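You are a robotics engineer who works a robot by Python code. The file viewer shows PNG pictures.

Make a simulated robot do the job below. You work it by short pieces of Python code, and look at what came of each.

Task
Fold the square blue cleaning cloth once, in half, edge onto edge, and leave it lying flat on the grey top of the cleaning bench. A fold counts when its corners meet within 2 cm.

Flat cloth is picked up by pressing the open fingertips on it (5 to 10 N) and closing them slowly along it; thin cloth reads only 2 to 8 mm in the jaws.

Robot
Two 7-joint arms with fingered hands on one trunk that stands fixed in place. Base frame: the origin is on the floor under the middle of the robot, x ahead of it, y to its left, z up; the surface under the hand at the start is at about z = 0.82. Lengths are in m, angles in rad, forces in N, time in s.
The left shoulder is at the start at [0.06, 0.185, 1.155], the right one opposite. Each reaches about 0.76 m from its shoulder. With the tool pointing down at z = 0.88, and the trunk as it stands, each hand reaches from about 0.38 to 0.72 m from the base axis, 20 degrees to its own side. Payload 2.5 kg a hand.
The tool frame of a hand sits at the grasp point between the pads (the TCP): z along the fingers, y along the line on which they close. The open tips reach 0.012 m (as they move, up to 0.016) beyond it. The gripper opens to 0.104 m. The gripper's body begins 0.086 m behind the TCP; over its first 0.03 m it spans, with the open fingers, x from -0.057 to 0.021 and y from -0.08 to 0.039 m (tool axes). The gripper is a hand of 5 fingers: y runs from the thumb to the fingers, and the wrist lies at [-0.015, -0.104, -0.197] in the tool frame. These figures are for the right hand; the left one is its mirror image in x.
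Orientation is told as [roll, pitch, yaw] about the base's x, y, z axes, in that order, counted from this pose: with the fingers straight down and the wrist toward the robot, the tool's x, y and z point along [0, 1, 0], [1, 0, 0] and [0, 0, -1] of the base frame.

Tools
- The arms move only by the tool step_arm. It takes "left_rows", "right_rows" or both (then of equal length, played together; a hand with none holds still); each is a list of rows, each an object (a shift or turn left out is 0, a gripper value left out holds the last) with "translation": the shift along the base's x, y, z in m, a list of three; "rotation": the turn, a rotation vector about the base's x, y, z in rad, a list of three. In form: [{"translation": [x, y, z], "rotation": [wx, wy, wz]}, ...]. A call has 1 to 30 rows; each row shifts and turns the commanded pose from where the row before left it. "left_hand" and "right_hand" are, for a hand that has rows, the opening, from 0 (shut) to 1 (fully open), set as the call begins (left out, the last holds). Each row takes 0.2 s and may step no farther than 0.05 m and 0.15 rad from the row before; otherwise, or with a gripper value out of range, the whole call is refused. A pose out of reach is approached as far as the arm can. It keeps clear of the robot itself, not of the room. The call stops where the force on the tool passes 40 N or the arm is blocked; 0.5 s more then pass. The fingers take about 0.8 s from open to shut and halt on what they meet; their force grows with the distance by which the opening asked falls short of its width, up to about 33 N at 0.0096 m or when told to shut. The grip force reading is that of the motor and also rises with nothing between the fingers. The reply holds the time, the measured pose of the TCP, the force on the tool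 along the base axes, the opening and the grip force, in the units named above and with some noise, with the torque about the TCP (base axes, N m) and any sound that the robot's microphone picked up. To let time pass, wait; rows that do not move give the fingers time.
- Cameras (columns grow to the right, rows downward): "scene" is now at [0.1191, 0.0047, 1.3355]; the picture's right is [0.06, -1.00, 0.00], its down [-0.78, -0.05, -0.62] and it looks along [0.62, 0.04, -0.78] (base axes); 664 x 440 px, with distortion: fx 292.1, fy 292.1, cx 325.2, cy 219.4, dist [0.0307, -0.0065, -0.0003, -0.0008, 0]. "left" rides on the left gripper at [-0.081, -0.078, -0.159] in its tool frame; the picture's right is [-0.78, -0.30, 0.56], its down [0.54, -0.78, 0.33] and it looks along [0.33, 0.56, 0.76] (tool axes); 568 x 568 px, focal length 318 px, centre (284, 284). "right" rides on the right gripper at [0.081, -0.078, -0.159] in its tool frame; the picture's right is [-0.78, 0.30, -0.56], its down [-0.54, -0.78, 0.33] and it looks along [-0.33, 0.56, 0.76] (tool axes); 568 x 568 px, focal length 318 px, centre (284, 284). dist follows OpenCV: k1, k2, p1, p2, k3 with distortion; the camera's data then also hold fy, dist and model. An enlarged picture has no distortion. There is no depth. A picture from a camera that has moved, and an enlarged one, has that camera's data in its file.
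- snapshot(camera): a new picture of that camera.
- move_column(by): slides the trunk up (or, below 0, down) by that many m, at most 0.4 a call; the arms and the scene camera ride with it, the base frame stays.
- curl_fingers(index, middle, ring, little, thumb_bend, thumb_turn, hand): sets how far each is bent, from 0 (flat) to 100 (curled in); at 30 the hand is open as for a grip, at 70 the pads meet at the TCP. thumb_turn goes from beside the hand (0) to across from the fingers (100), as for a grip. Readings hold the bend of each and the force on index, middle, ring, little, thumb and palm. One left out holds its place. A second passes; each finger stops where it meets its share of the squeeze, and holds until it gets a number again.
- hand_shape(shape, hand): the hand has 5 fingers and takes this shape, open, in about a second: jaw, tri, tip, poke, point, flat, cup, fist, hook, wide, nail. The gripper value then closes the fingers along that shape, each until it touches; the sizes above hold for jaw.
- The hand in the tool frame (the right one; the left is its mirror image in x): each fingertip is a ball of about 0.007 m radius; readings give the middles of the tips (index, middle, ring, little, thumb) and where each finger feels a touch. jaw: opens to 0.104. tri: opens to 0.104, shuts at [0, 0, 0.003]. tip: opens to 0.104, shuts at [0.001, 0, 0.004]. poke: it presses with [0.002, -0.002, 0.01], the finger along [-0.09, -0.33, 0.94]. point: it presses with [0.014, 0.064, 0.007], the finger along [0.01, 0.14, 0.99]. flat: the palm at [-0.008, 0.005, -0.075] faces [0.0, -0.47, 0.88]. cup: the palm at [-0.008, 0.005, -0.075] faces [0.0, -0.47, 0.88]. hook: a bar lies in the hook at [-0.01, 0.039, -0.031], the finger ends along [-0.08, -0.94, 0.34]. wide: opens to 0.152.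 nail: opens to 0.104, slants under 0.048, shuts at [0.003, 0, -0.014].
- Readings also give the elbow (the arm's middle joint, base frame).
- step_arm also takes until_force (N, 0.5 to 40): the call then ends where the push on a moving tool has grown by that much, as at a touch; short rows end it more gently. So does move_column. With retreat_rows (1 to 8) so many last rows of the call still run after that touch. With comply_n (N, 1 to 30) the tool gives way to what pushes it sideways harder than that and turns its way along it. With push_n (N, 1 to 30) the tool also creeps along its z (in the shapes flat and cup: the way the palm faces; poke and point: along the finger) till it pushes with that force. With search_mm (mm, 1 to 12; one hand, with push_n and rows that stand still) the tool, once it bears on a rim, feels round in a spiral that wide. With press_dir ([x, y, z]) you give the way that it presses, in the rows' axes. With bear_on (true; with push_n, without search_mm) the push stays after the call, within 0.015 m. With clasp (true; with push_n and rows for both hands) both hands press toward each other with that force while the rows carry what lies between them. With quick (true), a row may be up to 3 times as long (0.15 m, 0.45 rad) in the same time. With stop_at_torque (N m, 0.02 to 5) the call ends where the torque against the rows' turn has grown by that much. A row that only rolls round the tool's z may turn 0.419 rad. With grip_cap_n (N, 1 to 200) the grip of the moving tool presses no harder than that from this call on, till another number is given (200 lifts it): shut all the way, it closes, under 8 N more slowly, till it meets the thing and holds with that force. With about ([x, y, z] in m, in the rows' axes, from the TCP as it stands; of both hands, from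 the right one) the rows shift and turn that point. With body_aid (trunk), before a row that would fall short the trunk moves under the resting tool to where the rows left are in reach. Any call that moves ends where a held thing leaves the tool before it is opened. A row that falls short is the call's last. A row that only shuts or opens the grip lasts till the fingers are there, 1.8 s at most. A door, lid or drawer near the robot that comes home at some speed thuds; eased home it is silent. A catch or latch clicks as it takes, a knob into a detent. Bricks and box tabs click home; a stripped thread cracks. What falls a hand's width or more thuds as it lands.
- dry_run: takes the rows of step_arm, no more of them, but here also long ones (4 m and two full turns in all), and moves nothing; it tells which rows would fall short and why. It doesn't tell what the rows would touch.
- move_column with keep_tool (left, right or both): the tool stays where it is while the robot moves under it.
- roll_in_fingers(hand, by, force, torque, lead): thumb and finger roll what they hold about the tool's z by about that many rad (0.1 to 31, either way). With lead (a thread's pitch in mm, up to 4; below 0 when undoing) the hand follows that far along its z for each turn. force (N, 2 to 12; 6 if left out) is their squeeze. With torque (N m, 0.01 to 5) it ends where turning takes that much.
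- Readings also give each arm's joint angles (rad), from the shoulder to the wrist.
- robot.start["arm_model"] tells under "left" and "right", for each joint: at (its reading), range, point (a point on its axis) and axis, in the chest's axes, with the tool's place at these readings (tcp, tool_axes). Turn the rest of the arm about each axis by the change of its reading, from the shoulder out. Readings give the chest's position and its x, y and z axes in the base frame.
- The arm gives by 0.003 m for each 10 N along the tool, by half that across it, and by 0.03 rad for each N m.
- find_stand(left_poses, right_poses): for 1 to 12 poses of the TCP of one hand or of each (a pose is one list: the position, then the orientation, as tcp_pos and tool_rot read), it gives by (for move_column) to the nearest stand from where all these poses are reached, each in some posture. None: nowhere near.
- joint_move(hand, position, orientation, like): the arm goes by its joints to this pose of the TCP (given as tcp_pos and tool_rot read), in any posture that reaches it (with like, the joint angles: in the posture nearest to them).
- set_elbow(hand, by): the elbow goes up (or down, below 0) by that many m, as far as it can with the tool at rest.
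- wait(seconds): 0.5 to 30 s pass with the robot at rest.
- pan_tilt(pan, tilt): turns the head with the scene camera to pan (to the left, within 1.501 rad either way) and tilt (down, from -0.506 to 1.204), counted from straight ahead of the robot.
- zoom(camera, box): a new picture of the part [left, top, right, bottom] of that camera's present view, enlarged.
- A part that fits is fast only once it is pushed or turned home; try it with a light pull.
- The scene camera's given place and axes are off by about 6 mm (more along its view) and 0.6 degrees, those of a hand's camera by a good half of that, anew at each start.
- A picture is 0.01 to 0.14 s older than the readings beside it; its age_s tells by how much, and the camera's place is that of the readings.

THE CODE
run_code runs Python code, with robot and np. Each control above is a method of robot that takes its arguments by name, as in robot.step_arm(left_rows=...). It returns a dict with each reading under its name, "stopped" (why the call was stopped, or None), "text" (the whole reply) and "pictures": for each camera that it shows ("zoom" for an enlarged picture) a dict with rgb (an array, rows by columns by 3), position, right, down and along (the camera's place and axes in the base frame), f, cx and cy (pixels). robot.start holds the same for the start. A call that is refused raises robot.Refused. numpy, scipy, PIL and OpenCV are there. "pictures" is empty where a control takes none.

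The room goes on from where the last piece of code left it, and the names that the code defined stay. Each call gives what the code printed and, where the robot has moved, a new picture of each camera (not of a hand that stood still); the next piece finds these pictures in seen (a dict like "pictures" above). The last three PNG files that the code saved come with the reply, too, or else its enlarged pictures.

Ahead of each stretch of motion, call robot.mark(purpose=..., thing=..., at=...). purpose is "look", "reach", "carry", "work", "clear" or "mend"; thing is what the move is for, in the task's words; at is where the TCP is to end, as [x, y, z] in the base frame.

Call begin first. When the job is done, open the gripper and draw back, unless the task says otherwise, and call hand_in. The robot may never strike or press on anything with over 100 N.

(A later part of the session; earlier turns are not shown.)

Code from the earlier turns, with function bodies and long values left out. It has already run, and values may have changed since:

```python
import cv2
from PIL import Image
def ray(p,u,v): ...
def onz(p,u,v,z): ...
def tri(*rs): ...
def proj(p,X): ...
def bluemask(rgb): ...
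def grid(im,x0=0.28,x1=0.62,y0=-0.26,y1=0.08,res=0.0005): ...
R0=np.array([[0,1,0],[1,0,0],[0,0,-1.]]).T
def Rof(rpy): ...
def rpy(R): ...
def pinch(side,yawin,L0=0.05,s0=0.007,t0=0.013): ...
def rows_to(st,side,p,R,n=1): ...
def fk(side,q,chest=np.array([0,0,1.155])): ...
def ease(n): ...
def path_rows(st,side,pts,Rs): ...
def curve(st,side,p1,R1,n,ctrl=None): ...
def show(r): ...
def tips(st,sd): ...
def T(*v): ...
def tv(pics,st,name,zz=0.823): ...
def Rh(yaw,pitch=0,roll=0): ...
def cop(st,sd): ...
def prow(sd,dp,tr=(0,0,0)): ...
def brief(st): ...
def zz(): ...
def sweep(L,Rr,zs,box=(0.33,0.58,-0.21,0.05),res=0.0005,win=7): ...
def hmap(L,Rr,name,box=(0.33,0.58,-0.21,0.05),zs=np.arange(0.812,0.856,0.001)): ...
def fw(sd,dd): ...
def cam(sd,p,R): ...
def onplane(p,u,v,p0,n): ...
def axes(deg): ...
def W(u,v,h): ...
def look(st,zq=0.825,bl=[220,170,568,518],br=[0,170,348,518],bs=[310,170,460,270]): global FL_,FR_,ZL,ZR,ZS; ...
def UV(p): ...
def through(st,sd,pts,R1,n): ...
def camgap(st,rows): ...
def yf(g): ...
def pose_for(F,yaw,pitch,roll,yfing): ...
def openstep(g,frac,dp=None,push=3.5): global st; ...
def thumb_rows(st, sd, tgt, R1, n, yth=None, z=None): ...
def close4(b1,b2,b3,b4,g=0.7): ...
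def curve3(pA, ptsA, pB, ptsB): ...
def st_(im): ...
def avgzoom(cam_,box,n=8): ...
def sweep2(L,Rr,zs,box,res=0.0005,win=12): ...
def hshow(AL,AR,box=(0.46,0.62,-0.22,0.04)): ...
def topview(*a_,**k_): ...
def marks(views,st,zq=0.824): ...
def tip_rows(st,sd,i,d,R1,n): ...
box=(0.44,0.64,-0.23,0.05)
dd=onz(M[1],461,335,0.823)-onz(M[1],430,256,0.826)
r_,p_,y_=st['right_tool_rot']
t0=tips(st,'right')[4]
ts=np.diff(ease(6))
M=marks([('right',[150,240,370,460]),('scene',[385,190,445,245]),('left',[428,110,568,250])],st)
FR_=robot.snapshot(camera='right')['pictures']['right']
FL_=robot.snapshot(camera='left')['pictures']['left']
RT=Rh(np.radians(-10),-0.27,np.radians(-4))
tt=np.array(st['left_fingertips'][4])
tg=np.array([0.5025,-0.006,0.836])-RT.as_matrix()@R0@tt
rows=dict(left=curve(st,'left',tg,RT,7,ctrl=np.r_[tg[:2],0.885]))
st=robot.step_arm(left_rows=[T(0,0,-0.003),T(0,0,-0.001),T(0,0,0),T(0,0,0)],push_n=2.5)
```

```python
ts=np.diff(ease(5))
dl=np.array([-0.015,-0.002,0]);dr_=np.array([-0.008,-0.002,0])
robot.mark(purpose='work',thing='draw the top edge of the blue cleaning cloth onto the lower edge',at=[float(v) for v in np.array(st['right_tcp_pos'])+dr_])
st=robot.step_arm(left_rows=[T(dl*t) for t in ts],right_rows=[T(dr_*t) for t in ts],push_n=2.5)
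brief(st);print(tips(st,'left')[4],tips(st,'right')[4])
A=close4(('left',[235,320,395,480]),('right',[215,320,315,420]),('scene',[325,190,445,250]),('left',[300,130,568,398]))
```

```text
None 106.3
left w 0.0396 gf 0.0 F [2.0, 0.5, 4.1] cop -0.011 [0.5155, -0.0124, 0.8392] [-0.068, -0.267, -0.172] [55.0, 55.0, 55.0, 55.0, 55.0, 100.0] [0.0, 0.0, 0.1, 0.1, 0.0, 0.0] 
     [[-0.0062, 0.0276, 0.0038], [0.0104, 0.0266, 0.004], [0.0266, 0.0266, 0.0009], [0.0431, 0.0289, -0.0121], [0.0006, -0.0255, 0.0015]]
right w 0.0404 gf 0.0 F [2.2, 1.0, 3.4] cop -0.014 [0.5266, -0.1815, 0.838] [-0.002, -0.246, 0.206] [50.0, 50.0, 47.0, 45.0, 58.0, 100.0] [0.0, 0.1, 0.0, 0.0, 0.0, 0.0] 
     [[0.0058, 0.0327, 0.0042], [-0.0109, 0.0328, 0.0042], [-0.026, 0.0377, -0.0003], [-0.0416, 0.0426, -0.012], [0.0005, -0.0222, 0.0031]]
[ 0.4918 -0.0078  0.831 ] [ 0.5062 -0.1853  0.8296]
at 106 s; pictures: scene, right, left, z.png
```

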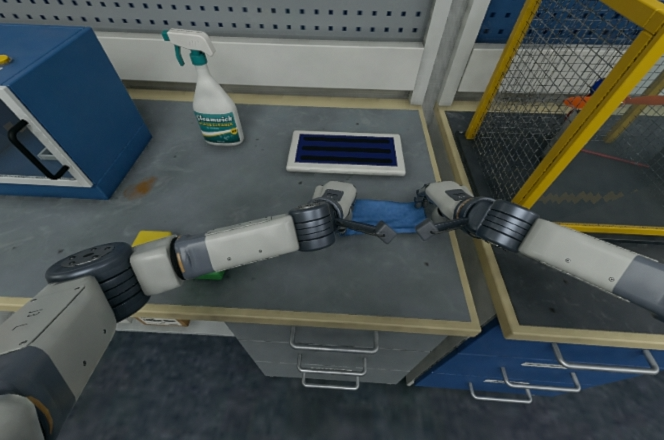

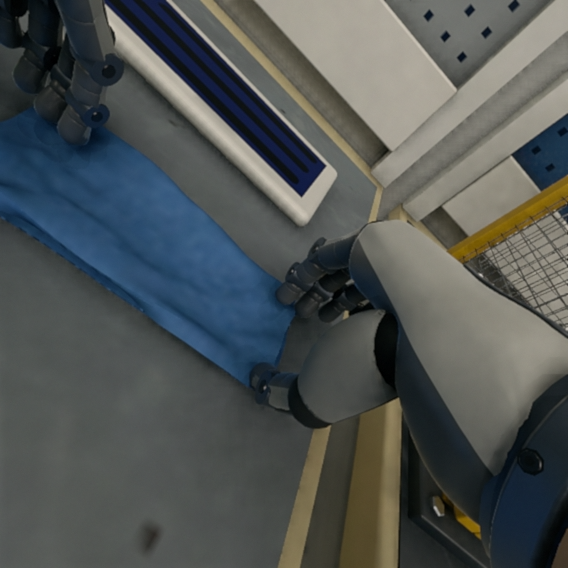

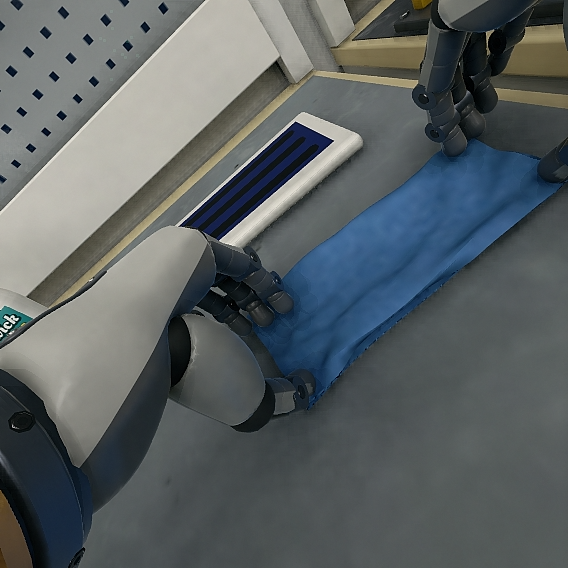

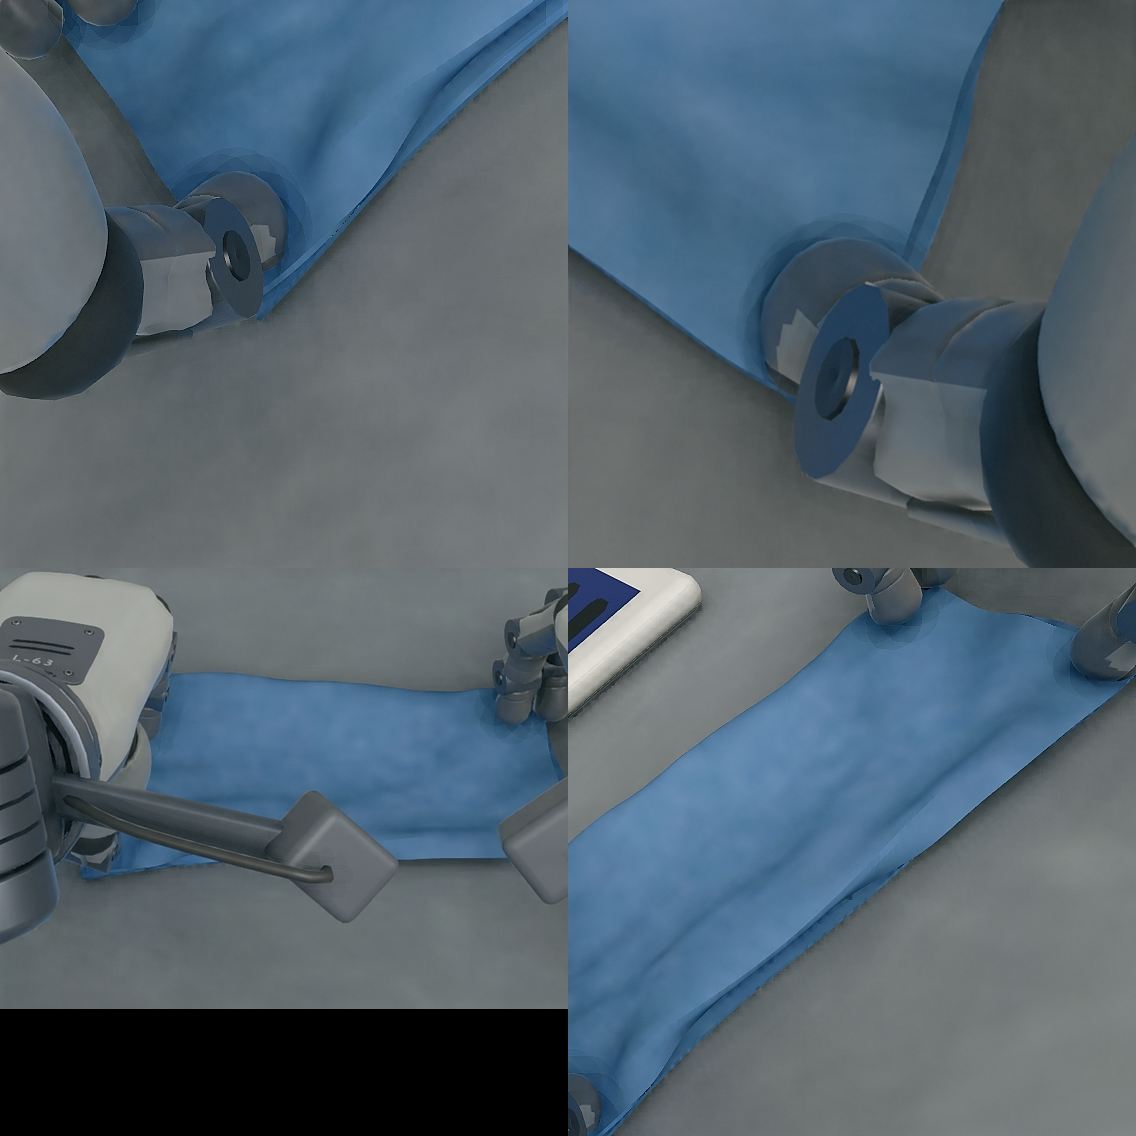

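```python
robot.mark(purpose='clear',thing='folded blue cleaning cloth',at=[0.47,-0.205,0.95])
up=[T(0,0,0.006),T(0,0,0.010),T(0,0,0.012)]
st=robot.step_arm(left_rows=up,right_rows=up);print(st['stopped'],st['left_tcp_pos'],st['right_tcp_pos'])
if min(st['left_tcp_pos'][2],st['right_tcp_pos'][2])<0.856:
    st=robot.step_arm(left_rows=up[1:],right_rows=up[1:]);print(st['stopped'],st['left_tcp_pos'],st['right_tcp_pos'])
pl,pr=np.array(st['left_tcp_pos']),np.array(st['right_tcp_pos'])
rows=dict(left=curve(st,'left',[0.455,0.085,0.95],Rh(np.radians(-12),-0.1,0),7,ctrl=pl+[0,0.01,0.06]),
          right=curve(st,'right',[0.47,-0.205,0.95],Rh(np.radians(22),-0.1,0),7,ctrl=pr+[0,0,0.06]))
print(camgap(st,rows),robot.dry_run(left_rows=rows['left'],right_rows=rows['right'])['text'].split('\n')[0])
st=robot.step_arm(left_rows=rows['left'],right_rows=rows['right'],left_hand=1.0,right_hand=1.0)
brief(st)
ZS=robot.zoom(camera='scene',box=[325,180,445,260])['pictures']['zoom']
FR_=robot.snapshot(camera='right')['pictures']['right'];FL_=robot.snapshot(camera='left')['pictures']['left']
Image.fromarray(np.hstack([grid(topview(p,0.825,*box,res=0.0004),*box,res=0.0004) for p in (FR_,FL_,ZS)])).save('top.png')
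Image.fromarray(ZS['rgb']).save('zs.png')
```

```text
stopped in row 3 (right hand): the held thing left the tool; the commanded pose is now the measured one [0.5122, -0.0129, 0.8459] [0.526, -0.1826, 0.8421]
None [0.5127, -0.0109, 0.8671] [0.5251, -0.1832, 0.8683]
[0.0705 0.0773 0.0934 0.1198 0.1518 0.1791 0.1902] every row is in reach
None 110.2
left w 0.0972 gf 0.0 F [0.0, -0.2, 0.4] cop -0.080 [0.4552, 0.083, 0.9515] [0.002, -0.099, -0.216] [32.0, 30.0, 30.0, 30.0, 34.0, 97.0] [0.0, 0.0, 0.0, 0.1, 0.0, 0.0] 
     [[-0.006, 0.0539, 0.004], [0.0119, 0.0593, 0.0039], [0.0277, 0.0586, 0.0002], [0.0434, 0.0567, -0.0187], [0.0004, -0.0593, 0.0025]]
right w 0.0984 gf 0.0 F [-0.5, -0.9, 0.4] cop 0.022 [0.4698, -0.2044, 0.9487] [0.004, -0.096, 0.385] [30.0, 30.0, 30.0, 30.0, 34.0, 97.0] [0.0, 0.0, 0.0, 0.0, 0.0, 0.0] 
     [[0.0055, 0.0582, 0.0031], [-0.0112, 0.0595, 0.0035], [-0.0273, 0.0601, 0.0], [-0.0424, 0.0567, -0.0191], [0.0005, -0.0595, 0.0016]]
at 111 s; pictures: scene, right, left, zs.png
```

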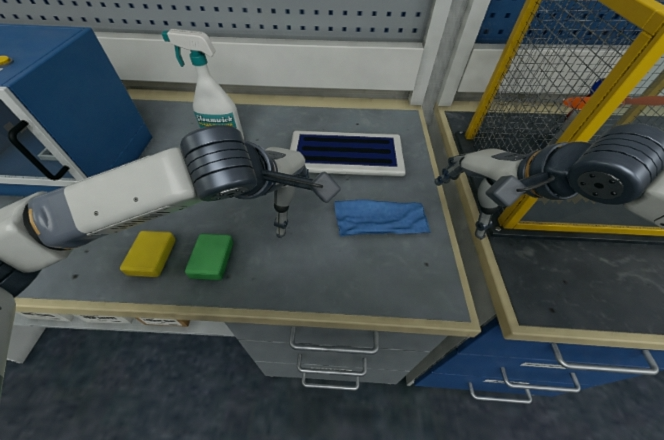

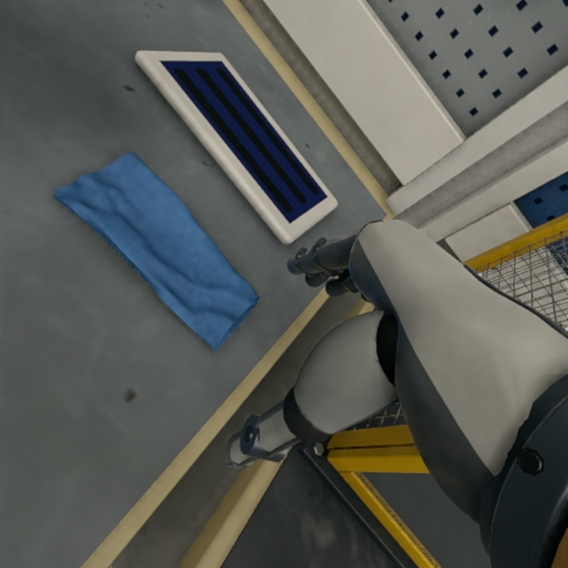

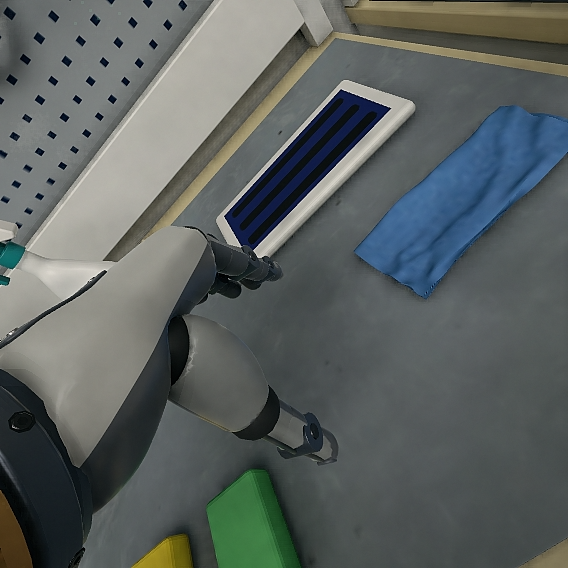

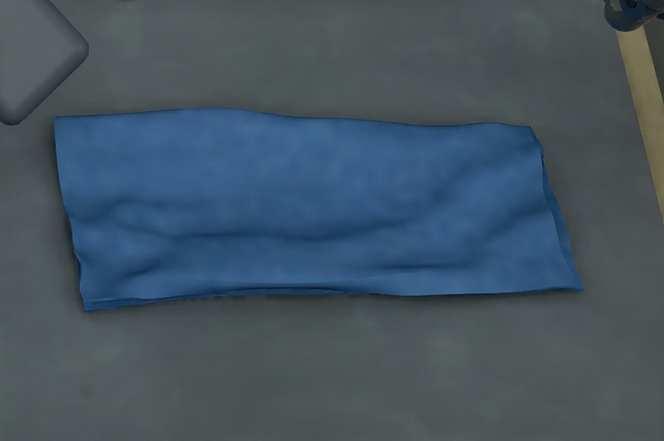

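```python
AL=avgzoom('left',[345,90,568,313]);AR=avgzoom('right',[45,140,270,365])
hshow(AL,AR)
m=bluemask(topview(FR_,0.828,*box));n,lab,stt,_=cv2.connectedComponentsWithStats(m);k=1+np.argmax(stt[1:,4]);mm=lab==k
print('area',stt[k,4]*0.0005**2,[(round(0.05-c_*0.0005,3),round(mm[:,c_].sum()*0.5)) for c_ in range(100,480,40)])
B=close4(('left',[395,260,455,320]),('right',[190,285,270,365]),('scene',[405,195,445,240]),('right',[45,165,105,225]),g=0.6)
```

```text
area 0.01821825 [(0.0, 93), (-0.02, 98), (-0.04, 98), (-0.06, 94), (-0.08, 92), (-0.1, 90), (-0.12, 89), (-0.14, 87), (-0.16, 87), (-0.18, 84)]
at 120 s; pictures: h.png, z.png
```

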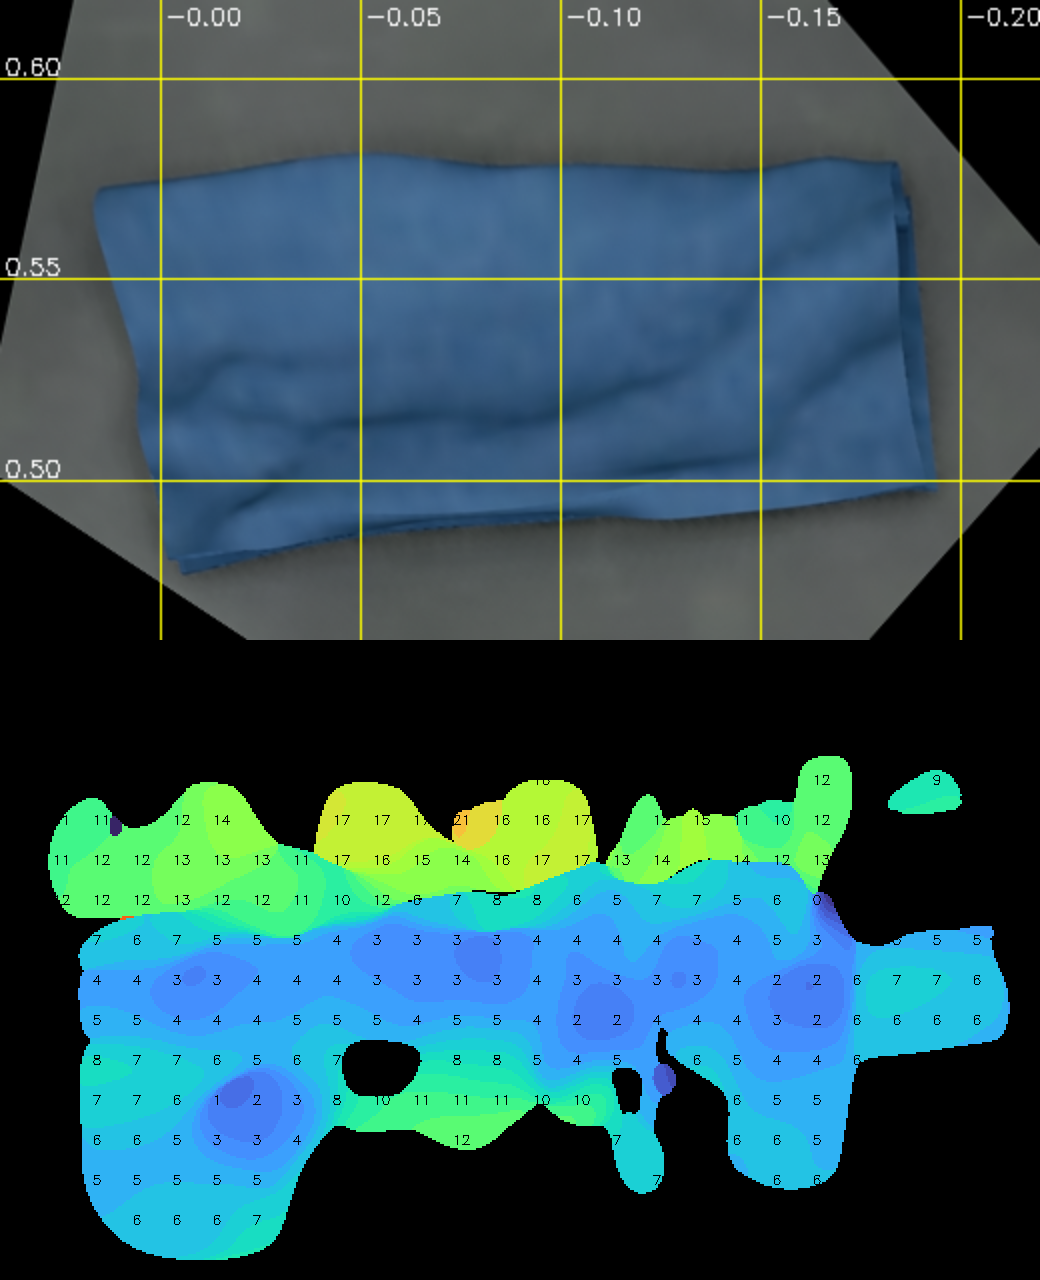

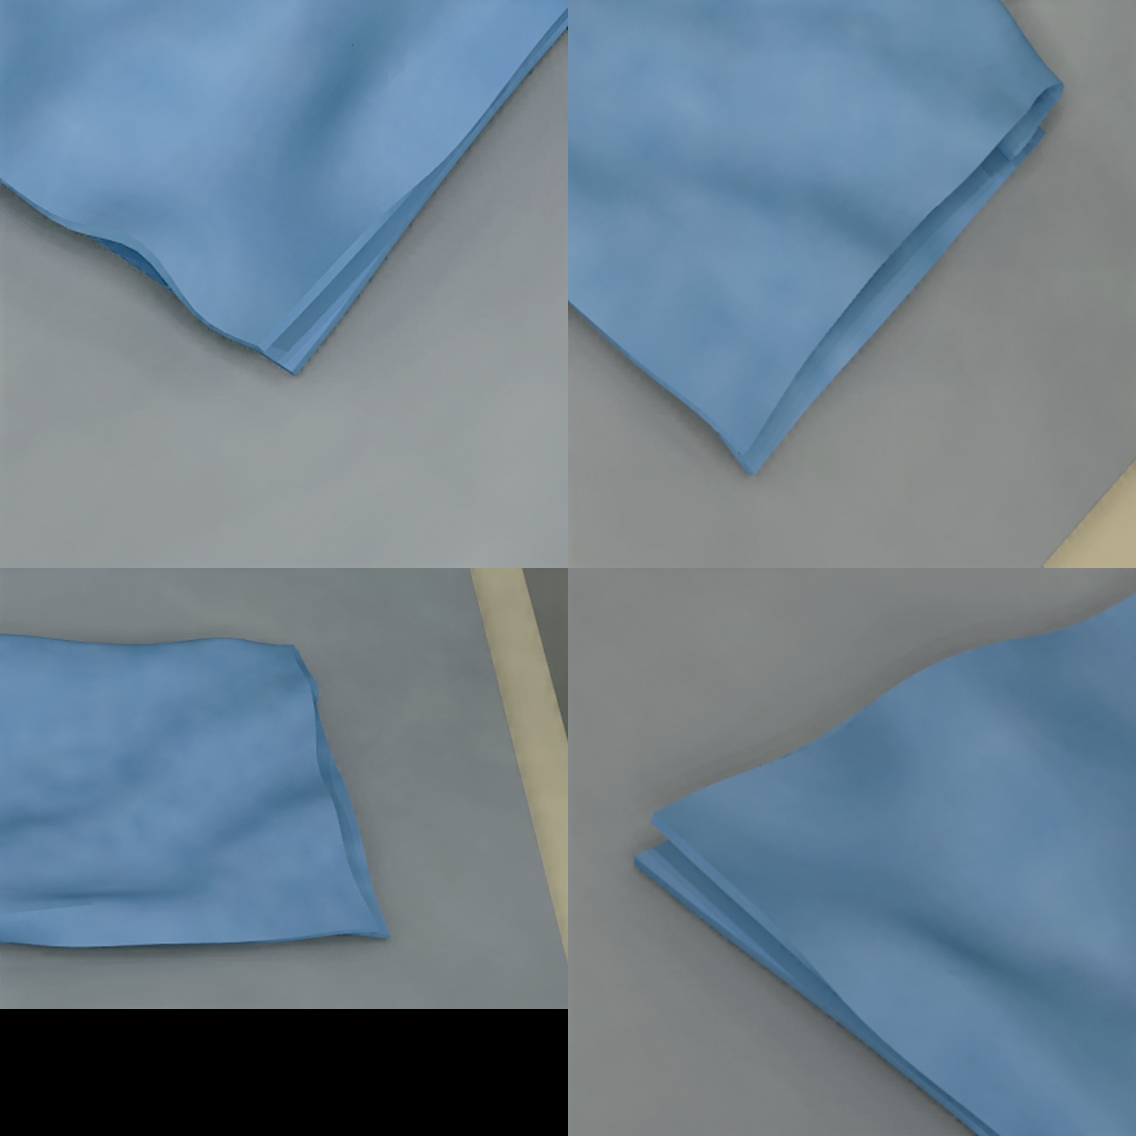

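```python
from PIL import Image
r = robot.snapshot(camera="scene")
p = r["pictures"]["scene"]
Image.fromarray(p["rgb"]).save("final_scene.png")
def proj(p, X):
    d = np.array(X) - np.array(p["position"])
    z = d @ np.array(p["along"])
    return p["cx"] + p["f"]*(d @ np.array(p["right"]))/z, p["cy"] + p["f"]*(d @ np.array(p["down"]))/z
u, v = proj(p, [0.53, -0.09, 0.82])
print(u, v)
box = [int(u-90), int(v-60), int(u+90), int(v+60)]
z = robot.zoom(camera="scene", box=box)
Image.fromarray(z["pictures"]["zoom"]["rgb"]).save("final_zoom.png")
print(r["text"][:1200])
```

```text
378.4659253722945 220.73421345638207
taken
at 123 s; pictures: final_scene.png, final_zoom.png
```

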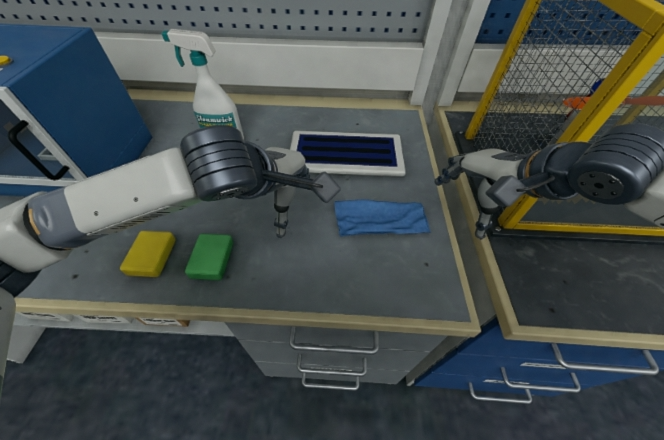

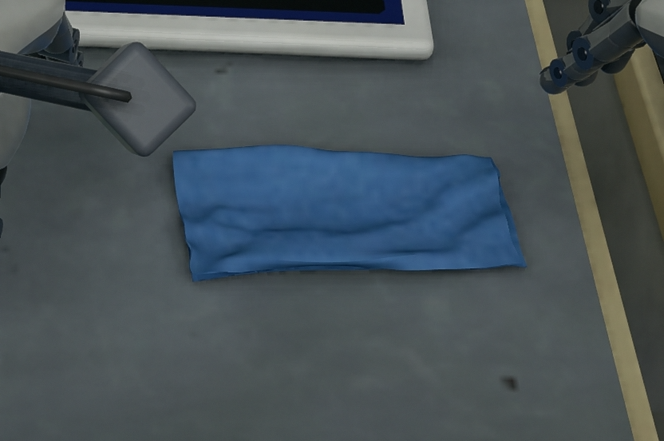

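Request:
hand_in()

```text
Handed in.
```

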